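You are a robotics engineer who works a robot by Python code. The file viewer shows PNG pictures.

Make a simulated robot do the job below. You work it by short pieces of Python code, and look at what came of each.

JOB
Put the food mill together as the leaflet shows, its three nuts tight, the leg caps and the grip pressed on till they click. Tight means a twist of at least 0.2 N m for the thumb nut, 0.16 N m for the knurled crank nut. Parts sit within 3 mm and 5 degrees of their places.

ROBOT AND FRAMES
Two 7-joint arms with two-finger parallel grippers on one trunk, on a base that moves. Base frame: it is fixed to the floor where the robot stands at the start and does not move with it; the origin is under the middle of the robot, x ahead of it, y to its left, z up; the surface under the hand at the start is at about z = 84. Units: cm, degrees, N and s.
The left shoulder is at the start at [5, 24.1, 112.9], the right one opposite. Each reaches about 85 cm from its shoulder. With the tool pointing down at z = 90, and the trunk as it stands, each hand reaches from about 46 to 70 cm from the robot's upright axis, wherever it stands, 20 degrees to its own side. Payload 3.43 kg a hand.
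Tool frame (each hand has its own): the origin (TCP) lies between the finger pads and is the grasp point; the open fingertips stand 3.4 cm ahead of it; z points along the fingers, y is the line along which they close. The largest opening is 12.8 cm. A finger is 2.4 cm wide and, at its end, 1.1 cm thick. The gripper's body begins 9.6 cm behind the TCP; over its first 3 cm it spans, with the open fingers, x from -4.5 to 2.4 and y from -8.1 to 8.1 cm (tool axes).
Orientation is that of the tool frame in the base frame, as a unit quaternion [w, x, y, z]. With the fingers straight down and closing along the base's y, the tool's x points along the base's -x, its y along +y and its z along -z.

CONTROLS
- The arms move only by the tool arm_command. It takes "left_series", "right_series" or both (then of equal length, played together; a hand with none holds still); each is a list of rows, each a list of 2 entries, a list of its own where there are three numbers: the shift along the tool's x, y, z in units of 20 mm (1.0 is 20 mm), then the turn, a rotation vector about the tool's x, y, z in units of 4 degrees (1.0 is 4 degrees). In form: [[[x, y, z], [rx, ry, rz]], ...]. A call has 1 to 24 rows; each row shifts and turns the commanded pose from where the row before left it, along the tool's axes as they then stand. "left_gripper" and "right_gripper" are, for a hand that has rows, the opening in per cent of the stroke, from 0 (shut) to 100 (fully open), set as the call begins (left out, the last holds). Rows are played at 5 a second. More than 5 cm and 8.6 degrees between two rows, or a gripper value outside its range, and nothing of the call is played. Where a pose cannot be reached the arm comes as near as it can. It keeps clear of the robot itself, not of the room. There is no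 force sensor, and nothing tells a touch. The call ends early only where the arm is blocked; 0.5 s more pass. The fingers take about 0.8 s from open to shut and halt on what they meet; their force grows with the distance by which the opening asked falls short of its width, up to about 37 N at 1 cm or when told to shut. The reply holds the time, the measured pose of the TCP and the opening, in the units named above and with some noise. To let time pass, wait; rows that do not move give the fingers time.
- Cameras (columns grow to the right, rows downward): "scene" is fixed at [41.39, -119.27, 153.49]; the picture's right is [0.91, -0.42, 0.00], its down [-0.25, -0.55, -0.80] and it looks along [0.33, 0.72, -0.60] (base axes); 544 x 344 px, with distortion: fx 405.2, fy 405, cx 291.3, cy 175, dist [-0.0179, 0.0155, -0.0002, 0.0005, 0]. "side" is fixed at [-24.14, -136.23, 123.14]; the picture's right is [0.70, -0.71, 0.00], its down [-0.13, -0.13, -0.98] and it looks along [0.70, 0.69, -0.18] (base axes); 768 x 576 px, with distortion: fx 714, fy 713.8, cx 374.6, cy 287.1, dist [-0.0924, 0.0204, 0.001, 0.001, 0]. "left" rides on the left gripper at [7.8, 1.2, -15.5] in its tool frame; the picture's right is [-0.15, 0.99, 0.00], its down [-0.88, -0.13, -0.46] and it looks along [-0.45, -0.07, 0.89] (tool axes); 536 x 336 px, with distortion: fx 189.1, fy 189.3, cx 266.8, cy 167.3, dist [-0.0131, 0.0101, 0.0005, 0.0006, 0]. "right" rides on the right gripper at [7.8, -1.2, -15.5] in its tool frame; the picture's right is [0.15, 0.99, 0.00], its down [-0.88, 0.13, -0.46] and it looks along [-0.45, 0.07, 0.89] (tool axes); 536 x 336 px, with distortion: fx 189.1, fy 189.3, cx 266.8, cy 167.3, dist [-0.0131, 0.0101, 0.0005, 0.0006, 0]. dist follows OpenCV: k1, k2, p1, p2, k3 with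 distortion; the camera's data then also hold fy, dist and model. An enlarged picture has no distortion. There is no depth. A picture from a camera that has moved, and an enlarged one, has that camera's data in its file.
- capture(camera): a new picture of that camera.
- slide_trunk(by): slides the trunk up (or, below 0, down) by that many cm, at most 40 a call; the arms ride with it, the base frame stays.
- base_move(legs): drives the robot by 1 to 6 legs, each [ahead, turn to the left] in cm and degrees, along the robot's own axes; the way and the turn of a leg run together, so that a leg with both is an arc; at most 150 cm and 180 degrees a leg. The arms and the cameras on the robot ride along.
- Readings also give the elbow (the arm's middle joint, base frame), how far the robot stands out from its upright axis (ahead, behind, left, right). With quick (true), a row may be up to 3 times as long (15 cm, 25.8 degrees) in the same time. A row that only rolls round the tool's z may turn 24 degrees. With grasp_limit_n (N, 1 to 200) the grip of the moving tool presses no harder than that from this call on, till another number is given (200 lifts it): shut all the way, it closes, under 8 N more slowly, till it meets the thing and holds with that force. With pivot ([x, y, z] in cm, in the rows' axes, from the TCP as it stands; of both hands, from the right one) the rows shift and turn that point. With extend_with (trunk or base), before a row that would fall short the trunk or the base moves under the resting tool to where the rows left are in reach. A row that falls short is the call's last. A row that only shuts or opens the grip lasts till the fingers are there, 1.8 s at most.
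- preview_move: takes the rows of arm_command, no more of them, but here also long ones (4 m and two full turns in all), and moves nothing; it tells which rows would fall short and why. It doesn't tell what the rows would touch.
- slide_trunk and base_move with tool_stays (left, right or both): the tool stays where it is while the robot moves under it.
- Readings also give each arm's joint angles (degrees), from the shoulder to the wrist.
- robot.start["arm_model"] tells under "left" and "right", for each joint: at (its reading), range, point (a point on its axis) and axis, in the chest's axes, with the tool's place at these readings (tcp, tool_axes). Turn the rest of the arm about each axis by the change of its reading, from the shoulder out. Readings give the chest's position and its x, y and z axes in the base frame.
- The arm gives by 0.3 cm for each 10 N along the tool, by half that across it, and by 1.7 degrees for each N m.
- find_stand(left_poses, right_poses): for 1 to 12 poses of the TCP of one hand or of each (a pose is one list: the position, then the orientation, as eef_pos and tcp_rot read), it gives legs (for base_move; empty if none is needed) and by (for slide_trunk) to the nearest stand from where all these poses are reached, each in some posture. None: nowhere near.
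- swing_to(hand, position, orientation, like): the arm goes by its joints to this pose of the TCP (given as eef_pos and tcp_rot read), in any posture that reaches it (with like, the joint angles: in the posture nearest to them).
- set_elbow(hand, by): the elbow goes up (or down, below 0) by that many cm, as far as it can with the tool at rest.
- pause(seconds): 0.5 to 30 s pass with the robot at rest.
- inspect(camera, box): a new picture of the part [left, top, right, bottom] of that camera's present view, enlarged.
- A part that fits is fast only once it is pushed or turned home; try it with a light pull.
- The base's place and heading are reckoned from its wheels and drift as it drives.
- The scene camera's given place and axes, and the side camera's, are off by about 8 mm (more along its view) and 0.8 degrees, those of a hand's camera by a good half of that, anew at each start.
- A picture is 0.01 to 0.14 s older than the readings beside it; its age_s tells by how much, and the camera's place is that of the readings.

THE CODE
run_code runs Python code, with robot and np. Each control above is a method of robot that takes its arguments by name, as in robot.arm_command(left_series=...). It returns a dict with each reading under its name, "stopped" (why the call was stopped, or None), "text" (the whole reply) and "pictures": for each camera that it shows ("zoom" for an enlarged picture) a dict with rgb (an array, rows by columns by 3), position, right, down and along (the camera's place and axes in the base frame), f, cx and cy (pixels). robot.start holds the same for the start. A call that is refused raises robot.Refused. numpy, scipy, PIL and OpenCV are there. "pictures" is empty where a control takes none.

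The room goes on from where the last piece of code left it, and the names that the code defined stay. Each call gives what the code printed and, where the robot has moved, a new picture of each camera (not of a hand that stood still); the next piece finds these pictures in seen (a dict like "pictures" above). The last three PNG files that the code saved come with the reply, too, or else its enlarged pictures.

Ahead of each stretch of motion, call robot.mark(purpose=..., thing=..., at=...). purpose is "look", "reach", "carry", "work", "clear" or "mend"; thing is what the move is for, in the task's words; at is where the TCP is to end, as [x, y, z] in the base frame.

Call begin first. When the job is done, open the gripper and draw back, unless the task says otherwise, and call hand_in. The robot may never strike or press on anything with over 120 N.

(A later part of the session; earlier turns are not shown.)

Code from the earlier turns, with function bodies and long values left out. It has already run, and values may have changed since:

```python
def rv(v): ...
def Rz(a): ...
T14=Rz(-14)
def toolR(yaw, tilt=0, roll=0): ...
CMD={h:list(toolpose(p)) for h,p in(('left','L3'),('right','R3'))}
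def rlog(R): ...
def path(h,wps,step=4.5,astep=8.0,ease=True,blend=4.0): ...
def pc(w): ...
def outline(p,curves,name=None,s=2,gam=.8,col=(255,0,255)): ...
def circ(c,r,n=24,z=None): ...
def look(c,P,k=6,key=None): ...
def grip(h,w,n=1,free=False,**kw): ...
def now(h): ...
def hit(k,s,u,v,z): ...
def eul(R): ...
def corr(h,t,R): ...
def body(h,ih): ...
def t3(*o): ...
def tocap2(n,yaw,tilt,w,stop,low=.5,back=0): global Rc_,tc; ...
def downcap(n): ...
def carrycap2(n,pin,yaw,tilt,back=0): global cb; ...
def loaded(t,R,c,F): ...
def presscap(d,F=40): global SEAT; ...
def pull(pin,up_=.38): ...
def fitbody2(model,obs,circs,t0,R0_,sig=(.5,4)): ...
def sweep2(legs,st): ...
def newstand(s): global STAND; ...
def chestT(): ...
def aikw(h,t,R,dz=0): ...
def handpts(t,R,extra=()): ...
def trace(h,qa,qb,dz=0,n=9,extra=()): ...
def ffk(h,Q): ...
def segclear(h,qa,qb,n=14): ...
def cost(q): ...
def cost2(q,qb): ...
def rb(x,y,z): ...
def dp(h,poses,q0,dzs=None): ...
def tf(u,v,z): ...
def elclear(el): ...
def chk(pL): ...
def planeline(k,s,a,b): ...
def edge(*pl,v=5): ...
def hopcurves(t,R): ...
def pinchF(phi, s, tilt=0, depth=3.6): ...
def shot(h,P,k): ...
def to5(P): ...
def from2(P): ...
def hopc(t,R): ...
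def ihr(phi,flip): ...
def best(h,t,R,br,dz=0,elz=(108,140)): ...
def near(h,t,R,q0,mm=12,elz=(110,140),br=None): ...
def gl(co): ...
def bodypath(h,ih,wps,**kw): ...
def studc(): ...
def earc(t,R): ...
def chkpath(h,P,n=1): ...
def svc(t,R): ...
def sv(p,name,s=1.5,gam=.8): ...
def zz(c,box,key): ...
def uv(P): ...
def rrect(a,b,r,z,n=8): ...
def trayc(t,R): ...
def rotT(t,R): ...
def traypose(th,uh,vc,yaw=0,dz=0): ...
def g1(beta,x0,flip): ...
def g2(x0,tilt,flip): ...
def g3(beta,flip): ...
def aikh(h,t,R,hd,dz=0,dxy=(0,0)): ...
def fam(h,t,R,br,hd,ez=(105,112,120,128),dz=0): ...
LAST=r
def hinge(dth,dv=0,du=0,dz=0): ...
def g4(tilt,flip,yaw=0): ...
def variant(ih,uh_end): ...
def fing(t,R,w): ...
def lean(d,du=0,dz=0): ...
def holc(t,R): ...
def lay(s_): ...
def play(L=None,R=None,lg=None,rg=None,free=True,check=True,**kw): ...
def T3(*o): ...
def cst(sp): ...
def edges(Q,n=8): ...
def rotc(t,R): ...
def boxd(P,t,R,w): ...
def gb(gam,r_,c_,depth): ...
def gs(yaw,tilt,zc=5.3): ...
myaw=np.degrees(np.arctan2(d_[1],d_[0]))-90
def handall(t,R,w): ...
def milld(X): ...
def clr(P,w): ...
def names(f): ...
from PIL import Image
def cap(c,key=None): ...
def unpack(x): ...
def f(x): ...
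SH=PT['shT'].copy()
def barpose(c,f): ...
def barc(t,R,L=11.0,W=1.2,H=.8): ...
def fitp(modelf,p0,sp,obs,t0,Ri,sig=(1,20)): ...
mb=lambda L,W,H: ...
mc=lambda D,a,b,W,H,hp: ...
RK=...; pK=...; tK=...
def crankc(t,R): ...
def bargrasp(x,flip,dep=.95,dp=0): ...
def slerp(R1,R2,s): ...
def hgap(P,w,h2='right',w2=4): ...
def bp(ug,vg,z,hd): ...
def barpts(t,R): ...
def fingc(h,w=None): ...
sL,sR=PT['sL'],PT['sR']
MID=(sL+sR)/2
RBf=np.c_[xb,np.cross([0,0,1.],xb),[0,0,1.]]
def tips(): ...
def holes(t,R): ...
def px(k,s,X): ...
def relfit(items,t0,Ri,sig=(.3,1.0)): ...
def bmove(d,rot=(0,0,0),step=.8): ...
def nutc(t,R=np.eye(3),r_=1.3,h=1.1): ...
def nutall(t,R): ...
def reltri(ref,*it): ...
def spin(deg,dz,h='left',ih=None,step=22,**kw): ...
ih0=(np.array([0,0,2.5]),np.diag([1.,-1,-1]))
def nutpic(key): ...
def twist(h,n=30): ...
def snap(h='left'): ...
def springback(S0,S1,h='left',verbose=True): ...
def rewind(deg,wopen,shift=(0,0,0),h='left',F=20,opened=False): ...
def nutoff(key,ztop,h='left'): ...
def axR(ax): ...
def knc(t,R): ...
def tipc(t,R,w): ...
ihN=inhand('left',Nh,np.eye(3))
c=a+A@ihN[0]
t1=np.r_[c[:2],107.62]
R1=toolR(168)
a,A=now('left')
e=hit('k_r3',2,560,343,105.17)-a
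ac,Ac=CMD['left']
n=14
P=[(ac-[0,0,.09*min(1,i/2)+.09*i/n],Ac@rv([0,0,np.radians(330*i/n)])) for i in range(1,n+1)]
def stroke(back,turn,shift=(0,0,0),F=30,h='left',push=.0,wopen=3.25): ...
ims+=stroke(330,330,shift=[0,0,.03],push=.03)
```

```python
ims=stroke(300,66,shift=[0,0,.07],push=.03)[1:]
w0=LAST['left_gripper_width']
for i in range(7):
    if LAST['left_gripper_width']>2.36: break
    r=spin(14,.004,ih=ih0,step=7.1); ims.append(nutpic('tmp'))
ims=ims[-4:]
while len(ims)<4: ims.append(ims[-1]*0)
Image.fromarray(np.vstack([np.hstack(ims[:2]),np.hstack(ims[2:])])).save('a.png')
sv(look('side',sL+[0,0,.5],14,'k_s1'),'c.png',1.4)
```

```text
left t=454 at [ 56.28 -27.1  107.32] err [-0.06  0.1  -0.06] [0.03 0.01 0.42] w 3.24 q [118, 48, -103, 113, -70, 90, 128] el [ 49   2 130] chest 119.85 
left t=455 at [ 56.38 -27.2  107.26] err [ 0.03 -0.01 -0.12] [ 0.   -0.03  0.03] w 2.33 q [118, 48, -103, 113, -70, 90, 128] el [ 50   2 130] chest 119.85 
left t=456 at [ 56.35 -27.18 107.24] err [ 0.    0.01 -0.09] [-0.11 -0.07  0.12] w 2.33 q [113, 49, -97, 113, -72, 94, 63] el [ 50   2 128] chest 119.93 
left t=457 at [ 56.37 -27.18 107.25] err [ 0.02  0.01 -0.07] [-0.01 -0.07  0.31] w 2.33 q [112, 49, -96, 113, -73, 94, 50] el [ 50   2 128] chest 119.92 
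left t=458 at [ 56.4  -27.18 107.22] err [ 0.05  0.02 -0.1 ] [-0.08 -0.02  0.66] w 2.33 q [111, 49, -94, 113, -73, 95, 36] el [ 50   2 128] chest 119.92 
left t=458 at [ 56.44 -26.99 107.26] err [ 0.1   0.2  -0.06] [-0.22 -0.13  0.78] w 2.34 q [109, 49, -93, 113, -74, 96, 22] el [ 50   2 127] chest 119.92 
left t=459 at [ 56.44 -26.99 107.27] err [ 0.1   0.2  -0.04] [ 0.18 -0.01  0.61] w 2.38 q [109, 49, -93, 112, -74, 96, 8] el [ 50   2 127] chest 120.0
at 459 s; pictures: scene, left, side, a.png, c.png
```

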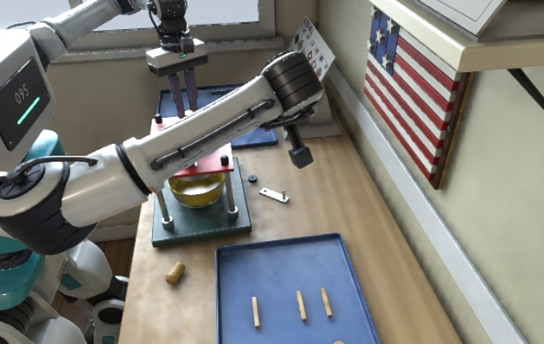

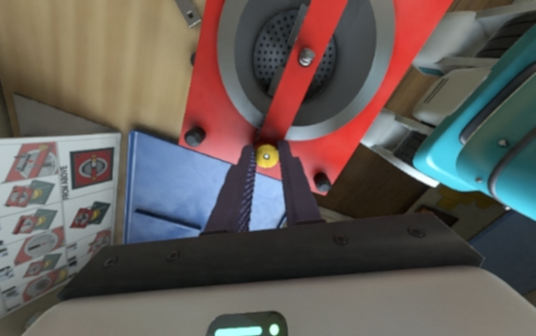

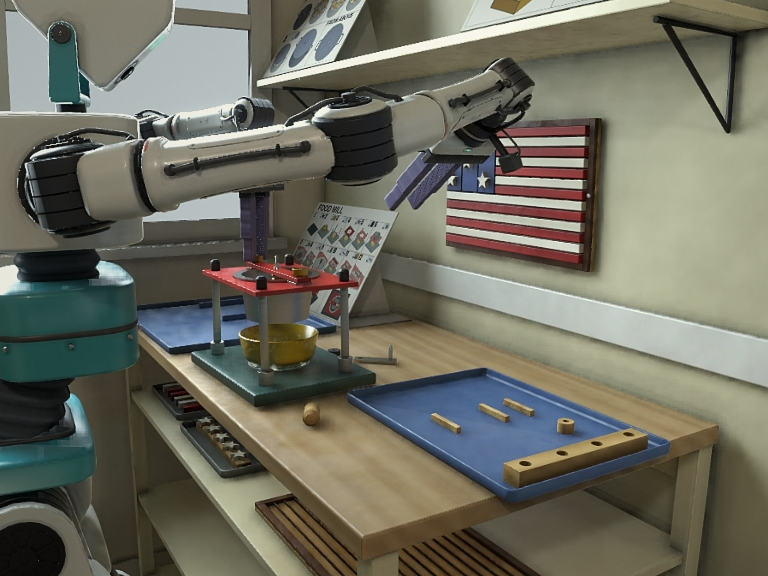

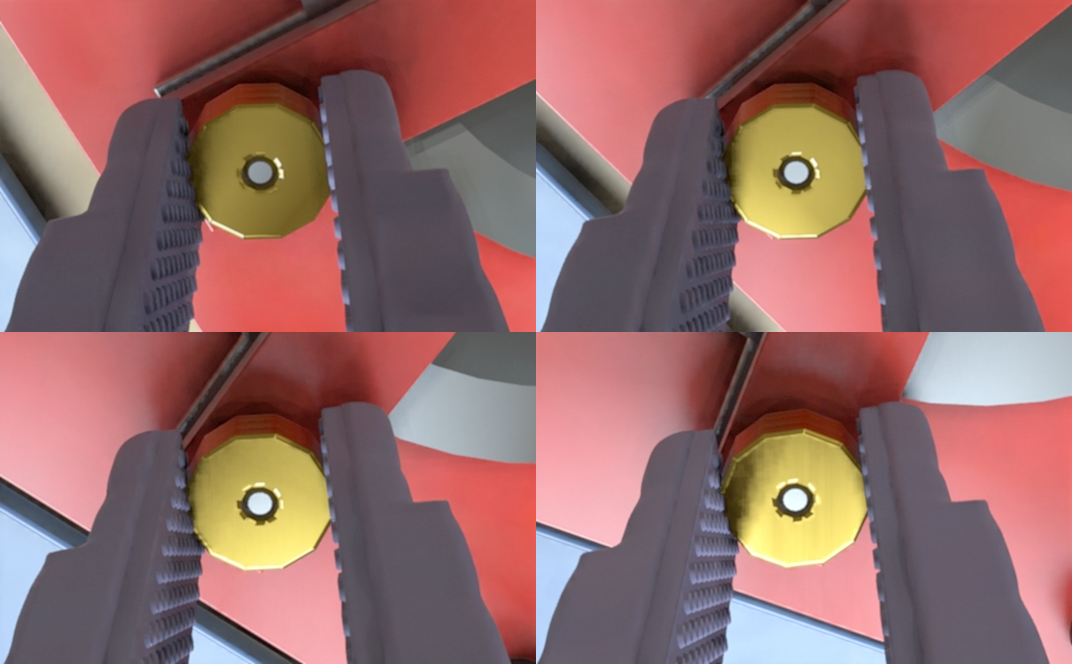

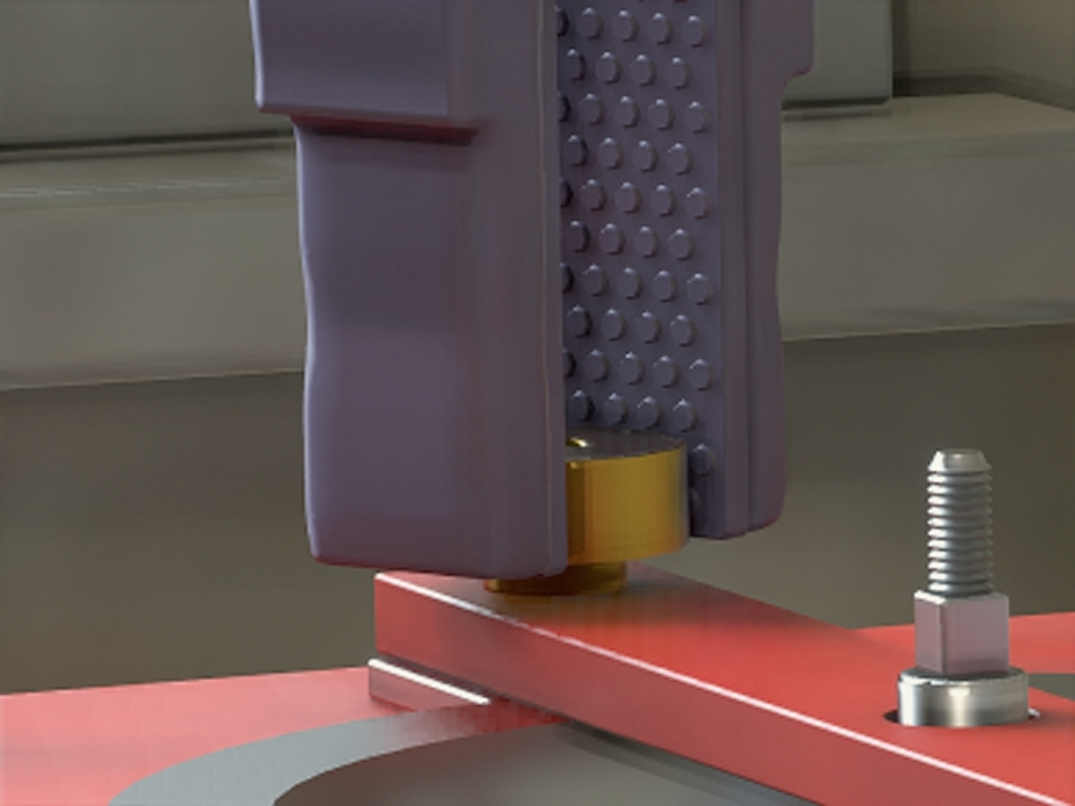

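```python
np.set_printoptions(precision=3,suppress=True)
S0=snap()
robot.mark(purpose='clear',thing='thumb nut',at=(CMD['left'][0]+[0,0,4]).tolist())
r=grip('left',3.4)
S1=snap(); x=springback(S0,S1)
np.set_printoptions(precision=2,suppress=True)
p=zz('left',[0,130,150,310],'k_s2'); im=np.rot90(p['rgb'],1); Image.fromarray(np.ascontiguousarray(im)).resize((im.shape[1]*3,im.shape[0]*3),Image.BICUBIC).save('a.png')
sv(look('side',MID,7,'k_s3'),'c.png',1.4)
outline(look('scene',tf(80,-23,85),7,'k_s4'),crankc(tK,RK),'b.png',2)
```

```text
left t=460 at [ 56.288 -27.122 107.213] err [-0.057  0.073 -0.1  ] [0.177 0.053 0.029] w 3.4 q [109, 49, -93, 113, -74, 96, 8] el [ 50   2 127] chest 120.0 
n 146 shift [ 0.008 -0.008 -0.119] turn [ 0.051  0.231 -0.57 ] med res 0.37 => torque 0.34 N m
at 460 s; pictures: scene, left, side, a.png, c.png, b.png
```

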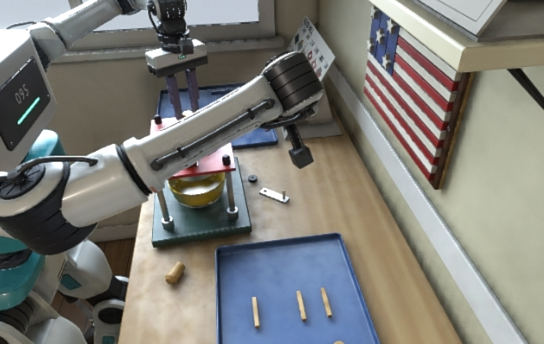

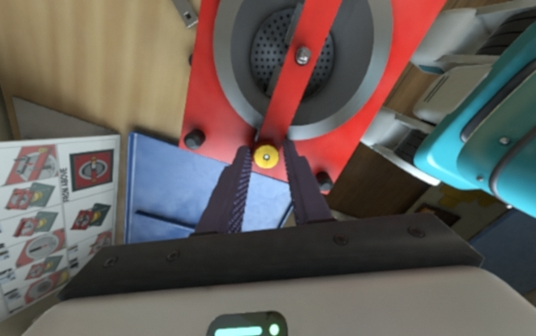

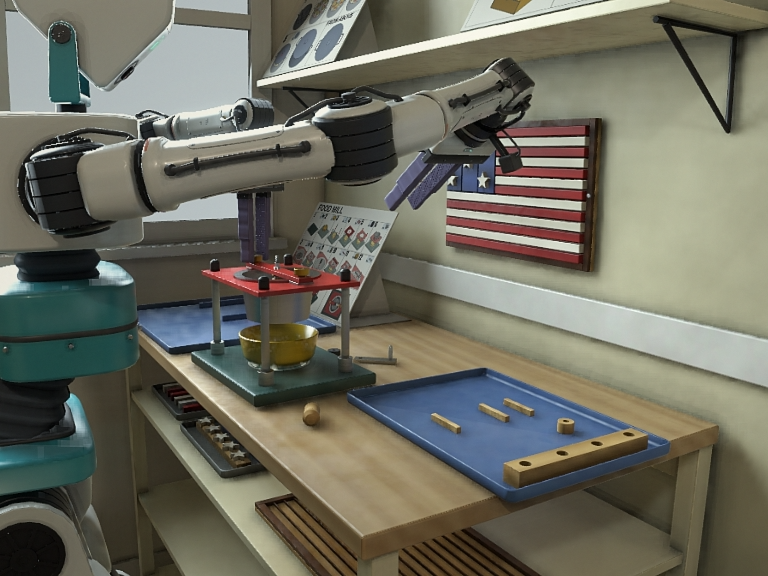

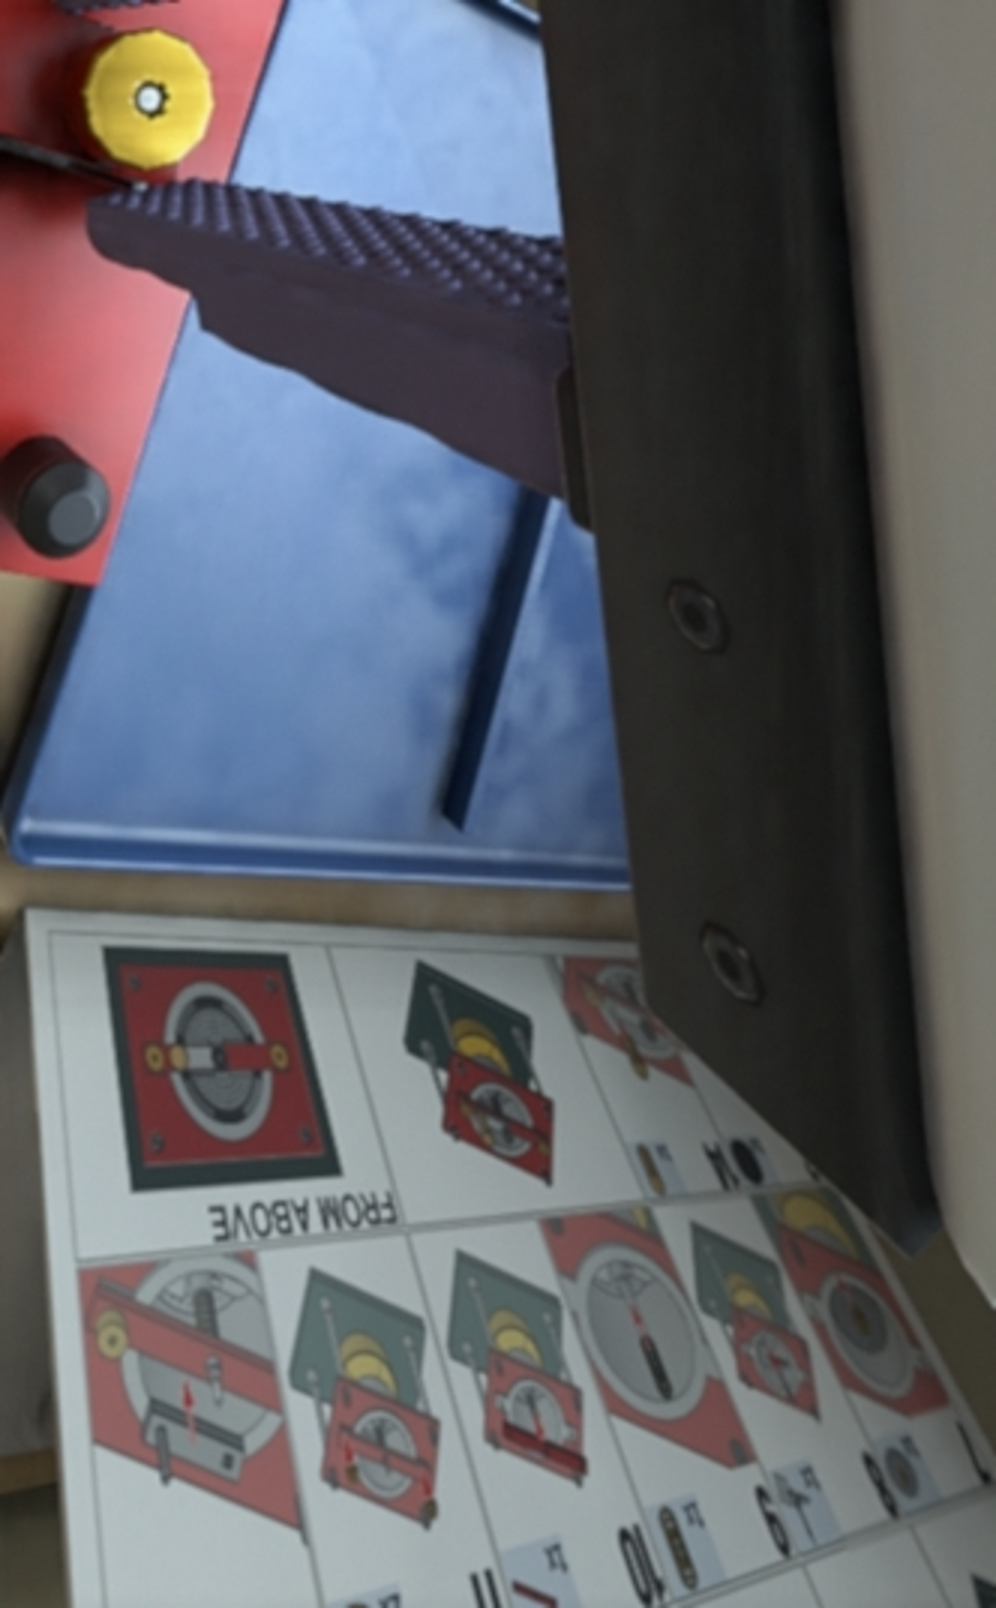

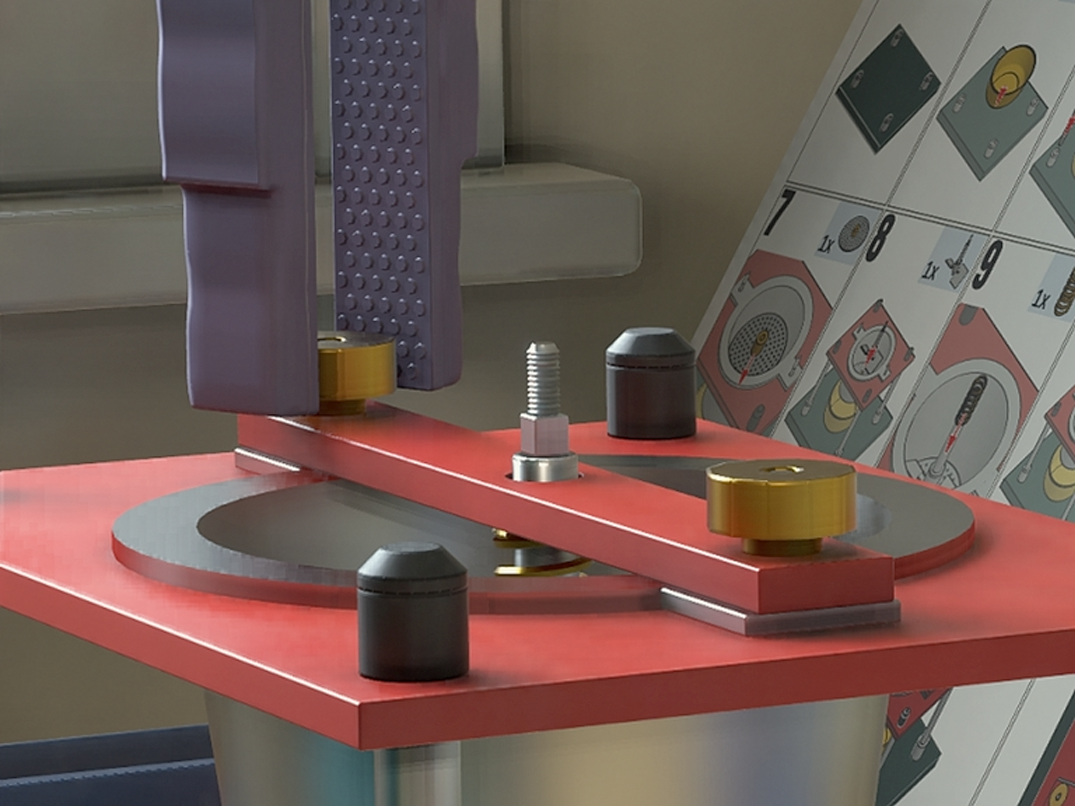

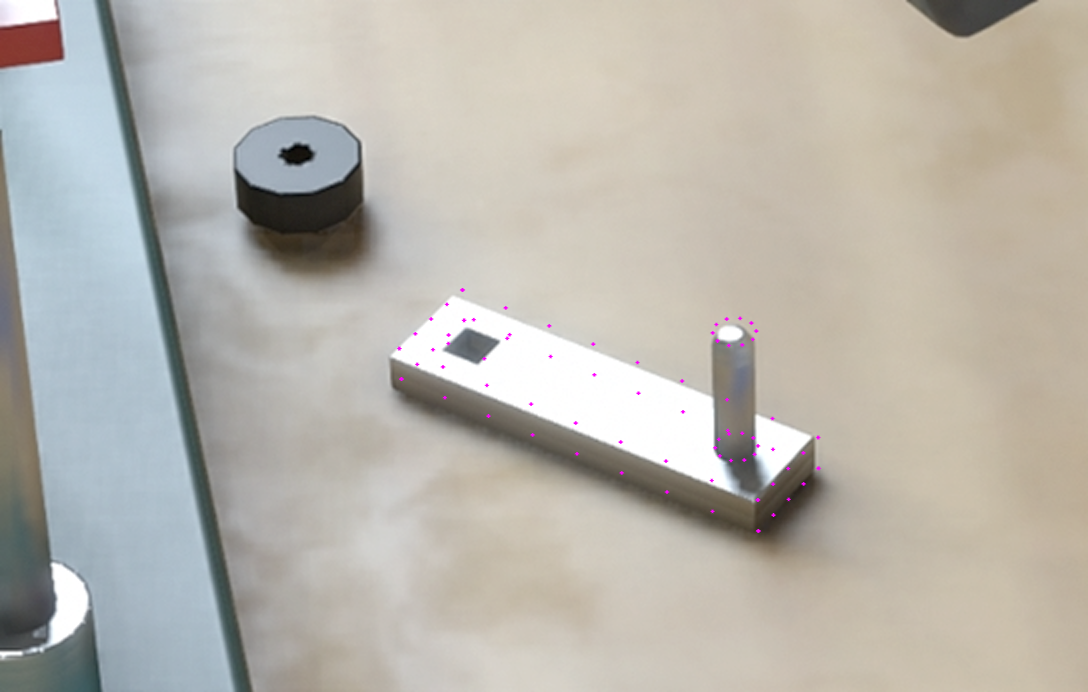

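```python
p=look('side',tf(81,-24.5,85),10,'k_s5'); sv(p,'a.png',1.4)
p=look('left',SH-[0,0,1.3],9,'k_s6'); 
def sqc(ang,hw=.37,c=None):
    c=SH if c is None else c
    return [np.array([c*[1,1,0]+[0,0,z]+Rz(ang)@[x,y,0] for x in(-hw,hw) for y in(-hw,hw) for z in(103.87,104.58)]),circ(c,.6,16,103.87),circ(c,.2,8,105.85)]
outline(p,sqc(myaw),'b.png',2)
outline(look('right',SH-[0,0,1.3],16,'k_s7'),sqc(myaw),'c.png',2)
```

```text
at 460 s; pictures: a.png, b.png, c.png
```

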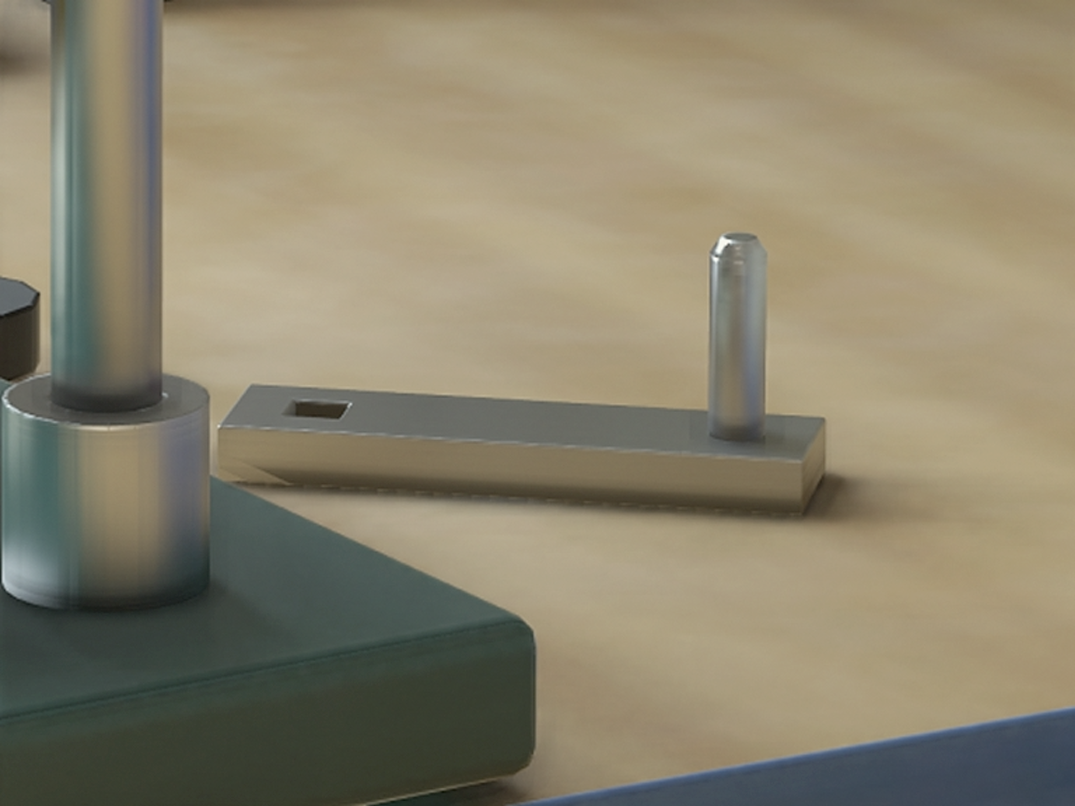

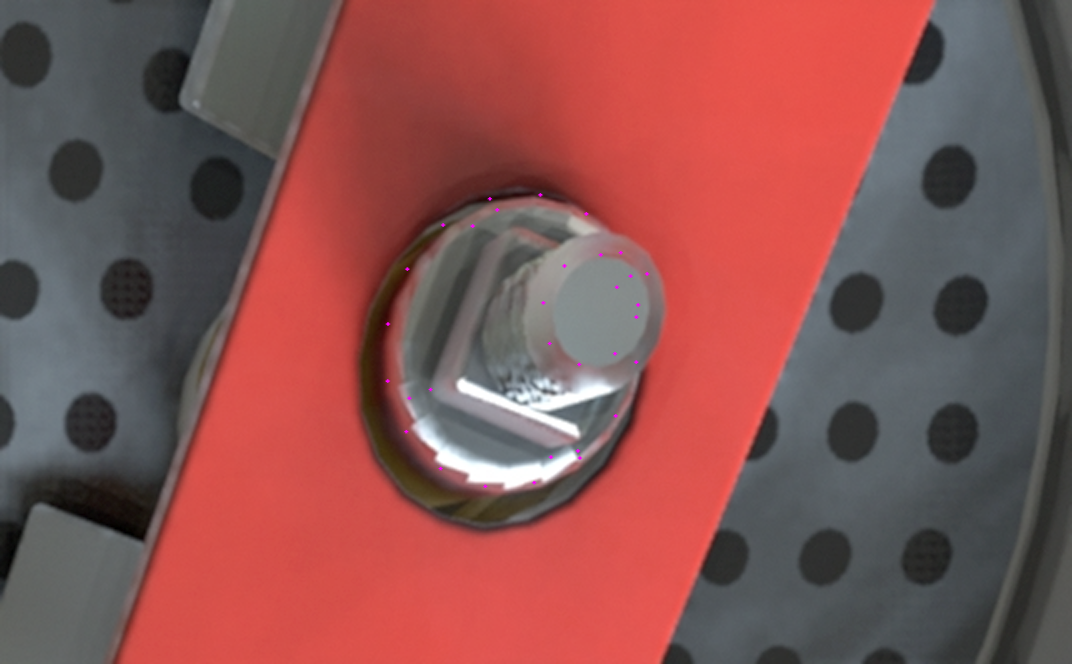

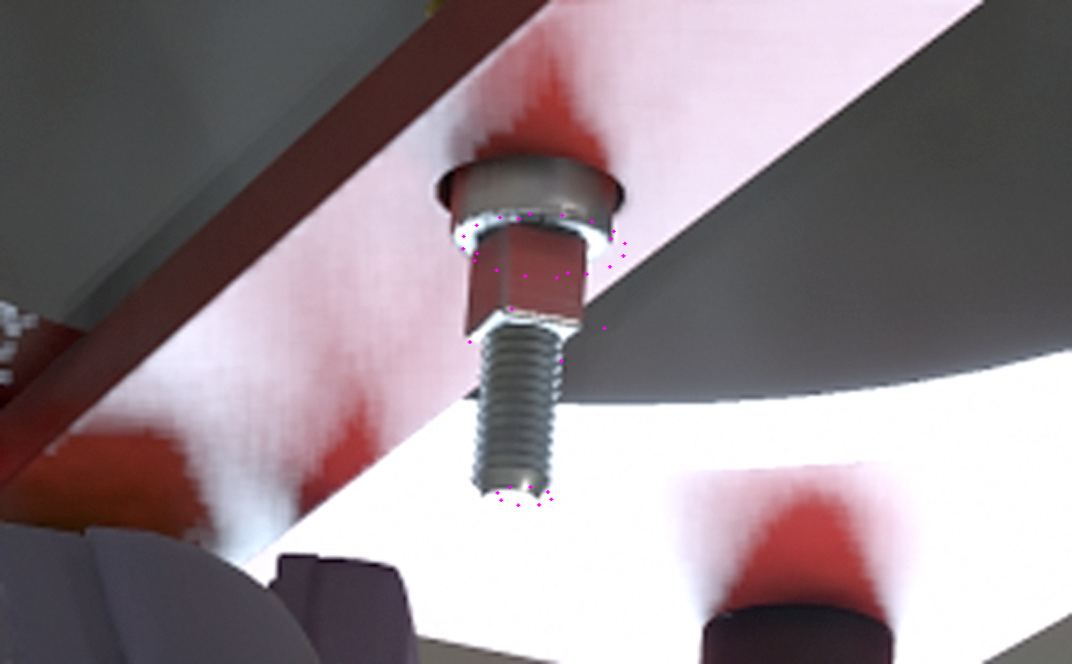

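```python
tK,RK,pK=fitp(mc,pK,.1,[('k_s4',2,dict(s=(472,346),p=(731,332),hp=(455,296),hm=(390,356),pp=(814,437),pm=(755,499),pmb=(754,528))),('k_s5',1.4,dict(s=(317,409),p=(740,238),hp=(252,386),hm=(218,427),pp=(826,418),pm=(804,461),pmb=(803,514)))],tK,RK,sig=(1,3))
print(uv(tK),eul(T14.T@RK))
RK=Rz(eul(RK)[0]); tK[2]=84.70
XG=3.0
RKg=RK@np.diag([1.,-1,-1]); tKg=tK+RK@[XG,0,-.66]+[0,0,3.4]
a,A=CMD['left']
PA=path('left',[(a+[0,0,4.5],A,2.5),(tf(79,-22,112),RKg),(np.r_[tKg[:2],101],RKg),(tKg+[0,0,1.8],RKg,3)],blend=4)
chkpath('left',PA,3); clr(PA,3.4); print(hgap(PA,3.4))
assert min(milld(handall(t,R,3.4)).min() for t,R in PA)>.9
robot.mark(purpose='reach',thing='crank',at=tKg.tolist())
r=play(L=PA)
a,A=now('left'); print(A.T@(tK+RK@[XG,0,0]-a))
outline(look('left',tK+RK@[3,0,0],4,'k_t1'),crankc(tK,RK),'a.png',2)
outline(look('side',tK+RK@[3,0,1],10,'k_t2'),crankc(tK,RK)+fingc('left'),'b.png',1.4)
```

```text
res [ 0.8 -0.1  1.8  1.2 -0.5 -0.   1.   0.2  0.9  0.4  0.5  1.8  1.4  2.6 -0.4  1.2 -1.1 -0.5 -1.2 -0.8  1.  -0.4 -0.1 -0.2 -1.1 -0.8 -0.7 -1.1] par [5.93 1.16 1.09 1.06 0.75 2.81]
[[ 78.7  -22.37  84.69]] [-41.95  -0.12   0.05]
[ 56.3 -27.2 108.6] low 105.2 ([111, 48, -93, 112, -72, 97, 8], array([ 50.,   2., 128.]))
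[ 63.4 -33.5 111.9] low 108.5 ([112, 32, -94, 86, -72, 99, 6], array([ 52.,  -6., 130.]))
[ 71.7 -41.3 108.7] low 105.3 ([105, 11, -94, 49, -78, 98, 0], array([ 54., -18., 128.]))
[ 72.6 -43.2  99.1] low 95.7 ([95, 8, -95, 47, -84, 90, 0], array([ 54., -19., 122.]))
[ 72.6 -43.2  90.5] low 87.1 ([86, 7, -96, 45, -88, 83, -1], array([ 54., -20., 118.]))
[ 72.6 -43.2  89.2] low 85.8 ([85, 7, -96, 44, -89, 82, -1], array([ 54., -20., 117.]))
mill gap [1.7, 3.5, 4.2, 5.2, 6.1, 6.7, 6.3, 6.3, 6.7, 6.4, 3.6, 1.2, 1.1, 1.2] low 85.8
[20.3, 20.8, 18.4, 16.4, 14.7, 13.0, 10.0, 8.8, 8.3, 8.6, 9.9, 10.9, 11.1, 10.9]
left t=463 at [ 72.57 -42.97  89.18] err [-0.07  0.27 -0.06] [-0.2  -0.17  0.  ] w 3.4 q [87, 8, -101, 46, -84, 80, -1] el [ 54 -20 118] chest 119.97 
[0.24 0.1  4.48]
at 463 s; pictures: scene, left, side, a.png, b.png
```

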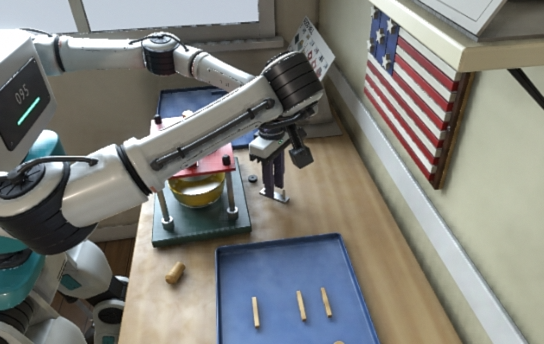

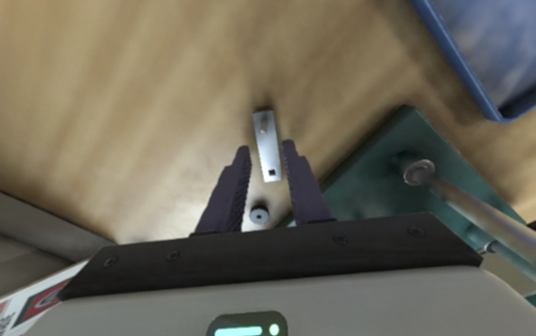

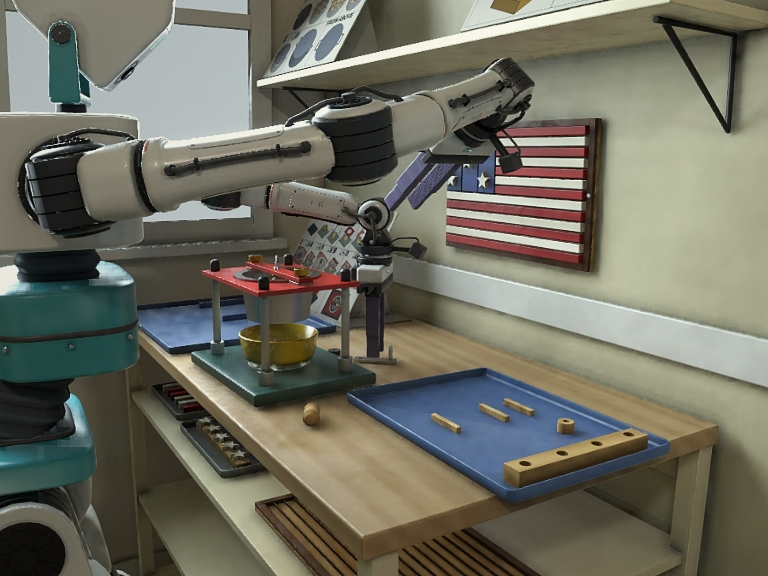

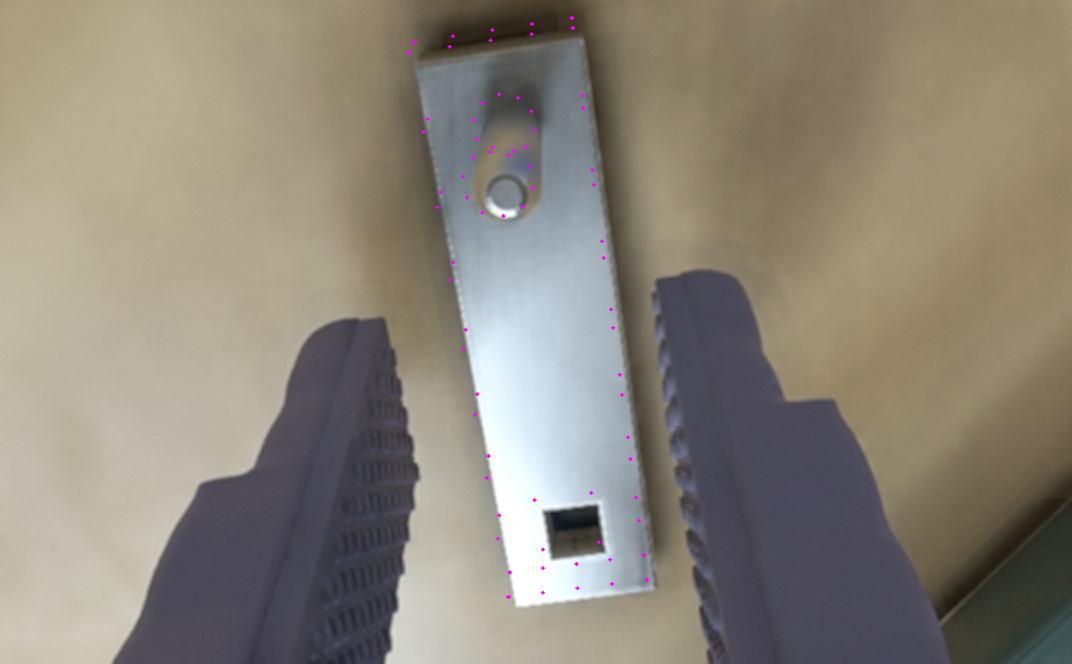

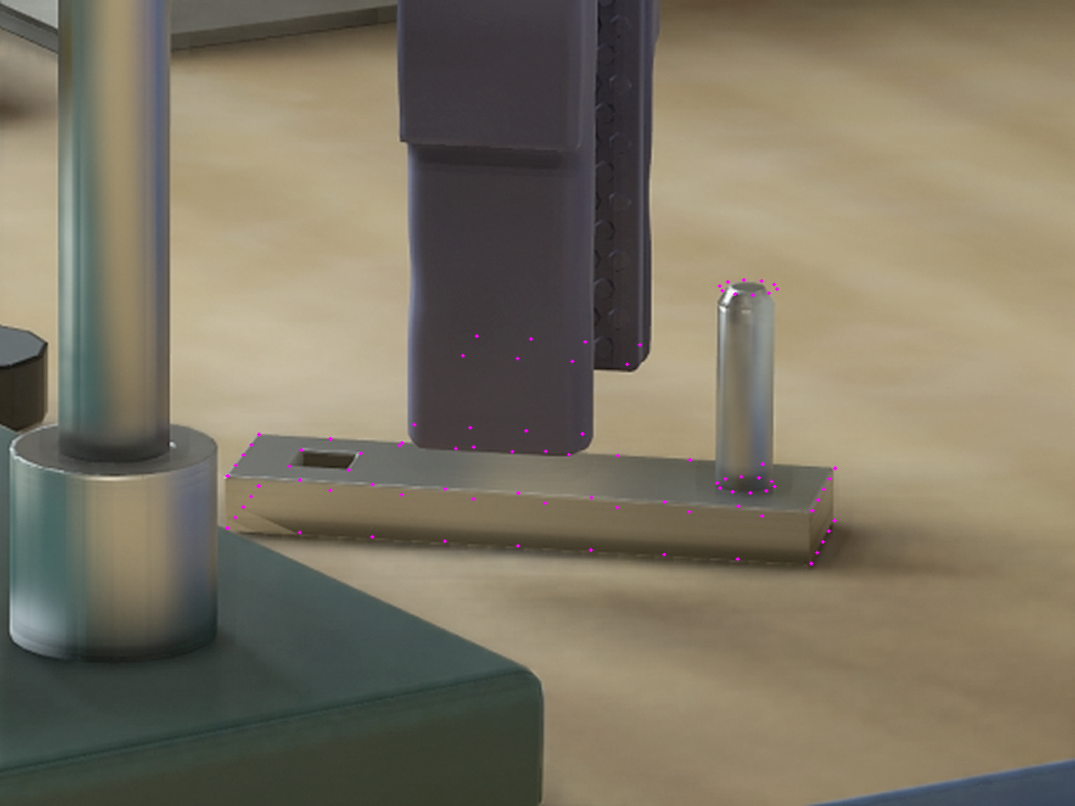

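```python
Hc=hit('k_t1',2,575,532,84.70); a,A=now('left'); e=A.T@(Hc+RK@[XG,0,0]-a); print(e)
ac,Ac=CMD['left']
r=play(L=path('left',[(ac+A@[e[0]*.8,e[1]*.8,0]+[0,0,-1.72],Ac,1.0)]),free=False)
r=grip('left',0,grasp_limit_n=200)
a,A=now('left')
outline(look('left',tK+RK@[3,0,0],3.6,'k_t3'),crankc(tK,RK),'a.png',2)
outline(look('side',tK+RK@[3,0,1],10,'k_t4'),crankc(tK,RK)+fingc('left'),'b.png',1.4)
```

```text
[0.04 0.2  4.48]
left t=464 at [ 72.46 -43.18  87.45] err [-0.03  0.06 -0.05] [-0.15 -0.09 -0.03] w 3.4 q [85, 7, -101, 45, -85, 78, -1] el [ 54 -20 117] chest 119.97 
left t=465 at [ 72.48 -43.14  87.44] err [-0.02  0.1  -0.05] [-0.1  -0.04  0.01] w 2.1 q [85, 7, -101, 45, -85, 78, -1] el [ 54 -20 117] chest 119.97
at 465 s; pictures: scene, left, side, a.png, b.png
```

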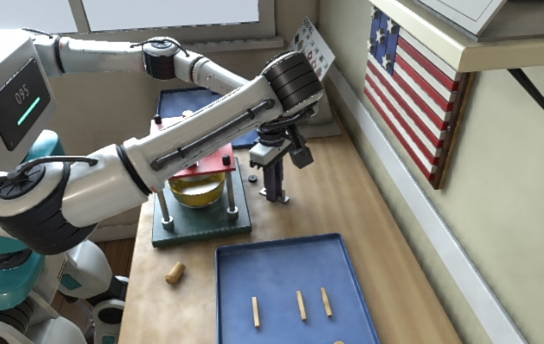

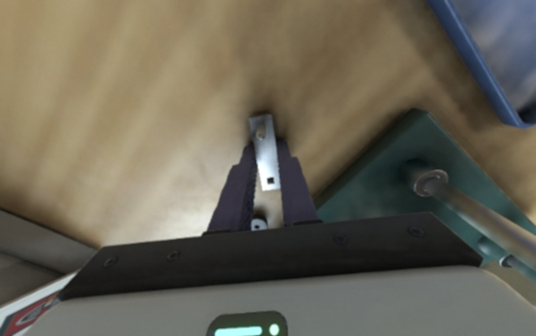

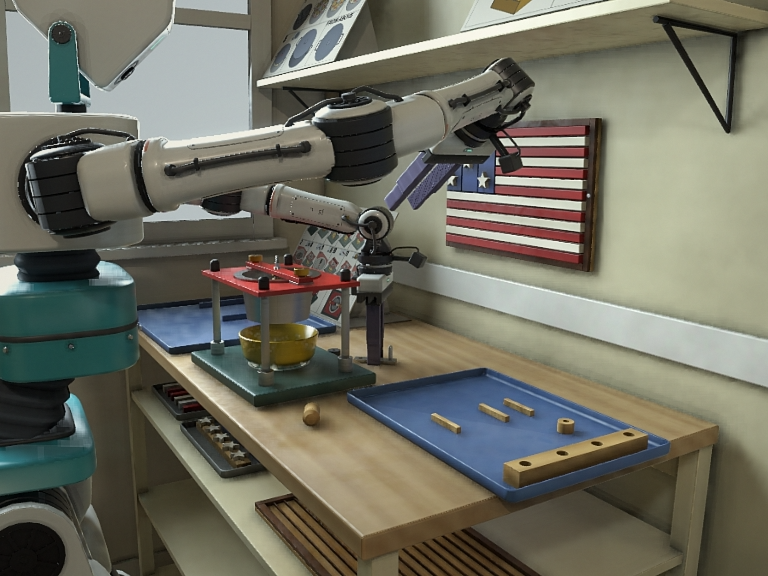

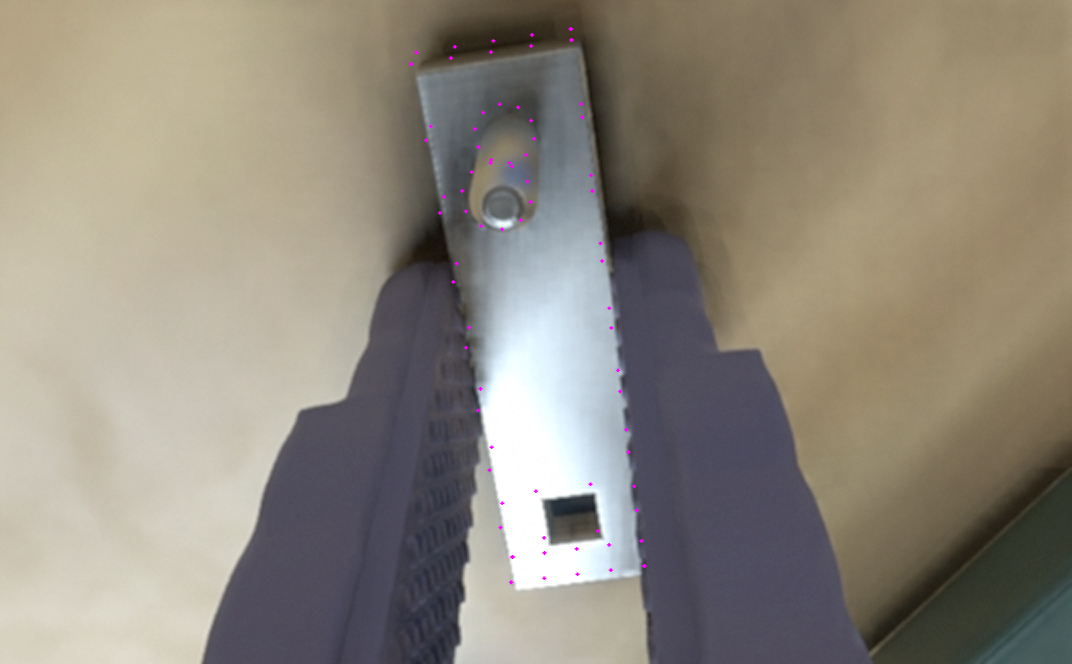

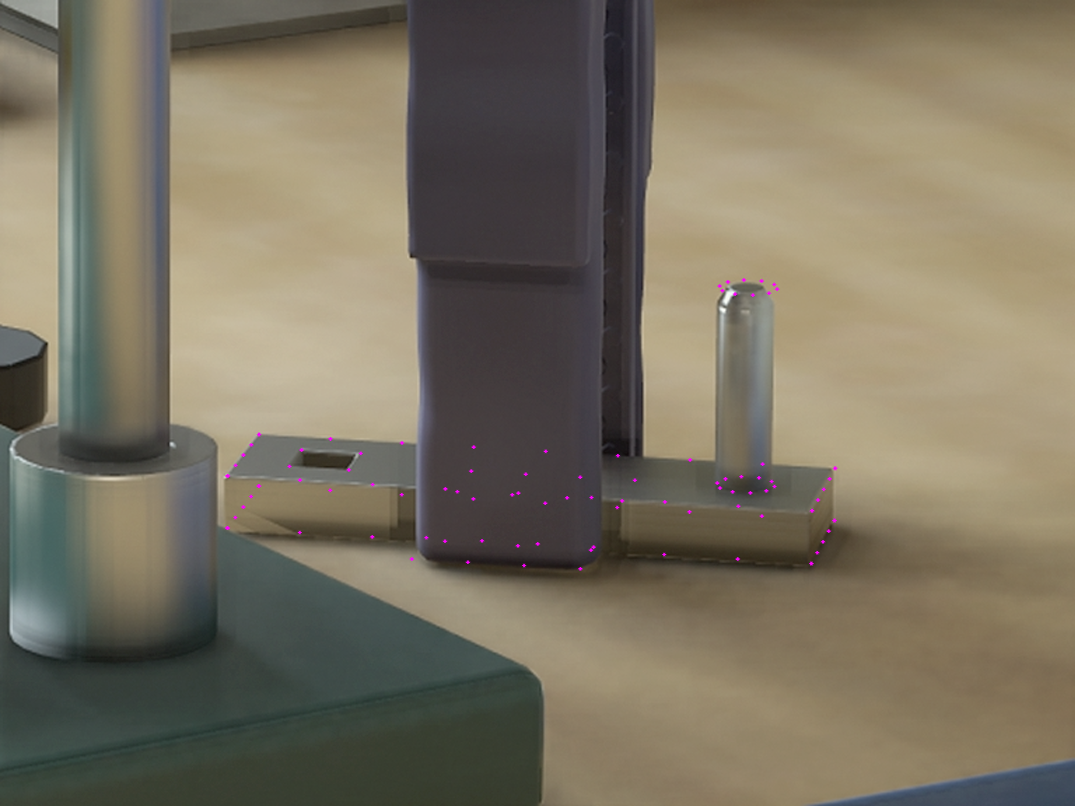

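```python
Hc=hit('k_t3',2,573,518,84.70); a,A=now('left'); ihK=(A.T@(Hc-a),np.diag([1.,-1,-1])); print(ihK[0])
SH2=hit('k_s6',2,600,312,105.85); print(SH2-SH)
SHc=(SH+SH2)/2
RKf=RBf.copy()
b0=CMD['left'][0]+CMD['left'][1]@ihK[0]; B0=CMD['left'][1]@ihK[1]
PH,PB_=bodypath('left',ihK,[(b0+tf(.3,0,2.5),B0,1.8),(b0+tf(.5,0,12),B0),(np.r_[b0[:2],109.5],slerp(B0,RKf,.5)),(np.r_[SHc[:2],109.5],RKf),(np.r_[SHc[:2],106.95],RKf,1.5)],blend=3.5)
clr(PH,2.1); print(hgap(PH,2.1)); print([milld(np.vstack(crankc(*p))).min().round(1) for p in PB_])
robot.mark(purpose='carry',thing='crank',at=(PH[-1][0]-[0,0,2.3]).tolist())
r=play(L=PH)
tk,Rk=body('left',ihK); print(RKf.T@(tk-SHc),np.degrees(RKf.T@rlog(Rk@RKf.T)))
outline(look('left',tk,8,'k_t5'),crankc(tk,Rk)+sqc(myaw,.32,SHc),'a.png',2)
outline(look('right',SHc+[0,0,.3],8,'k_t6'),crankc(tk,Rk)+sqc(myaw,.32,SHc),'b.png',2)
outline(look('side',SHc+[0,0,.3],12,'k_t7'),crankc(tk,Rk)+sqc(myaw,.32,SHc),'c.png',1.4)
```

```text
[-2.98  0.    2.73]
[-0.05  0.   -0.  ]
mill gap [1.2, 1.3, 3.9, 7.5, 7.0, 7.3, 7.4, 6.4, 6.4, 6.2, 6.0, 4.5, 3.9] low 85.0
[10.9, 11.0, 9.7, 8.2, 8.6, 9.3, 10.1, 10.7, 11.4, 12.1, 12.7, 11.9, 11.4]
[4.1, 4.9, 8.0, 7.5, 6.4, 7.2, 7.5, 5.9, 5.1, 4.5, 4.0, 2.9, 2.5]
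left t=468 at [ 53.95 -39.29 109.73] err [ 0.16 -0.04  0.05] [0.11 0.16 0.08] w 2.1 q [109, 26, -88, 100, -71, 97, -10] el [ 53 -10 129] chest 119.85 
[-0.    0.15  1.15] [-0.18  0.08  0.08]
at 468 s; pictures: scene, left, side, a.png, b.png, c.png
```

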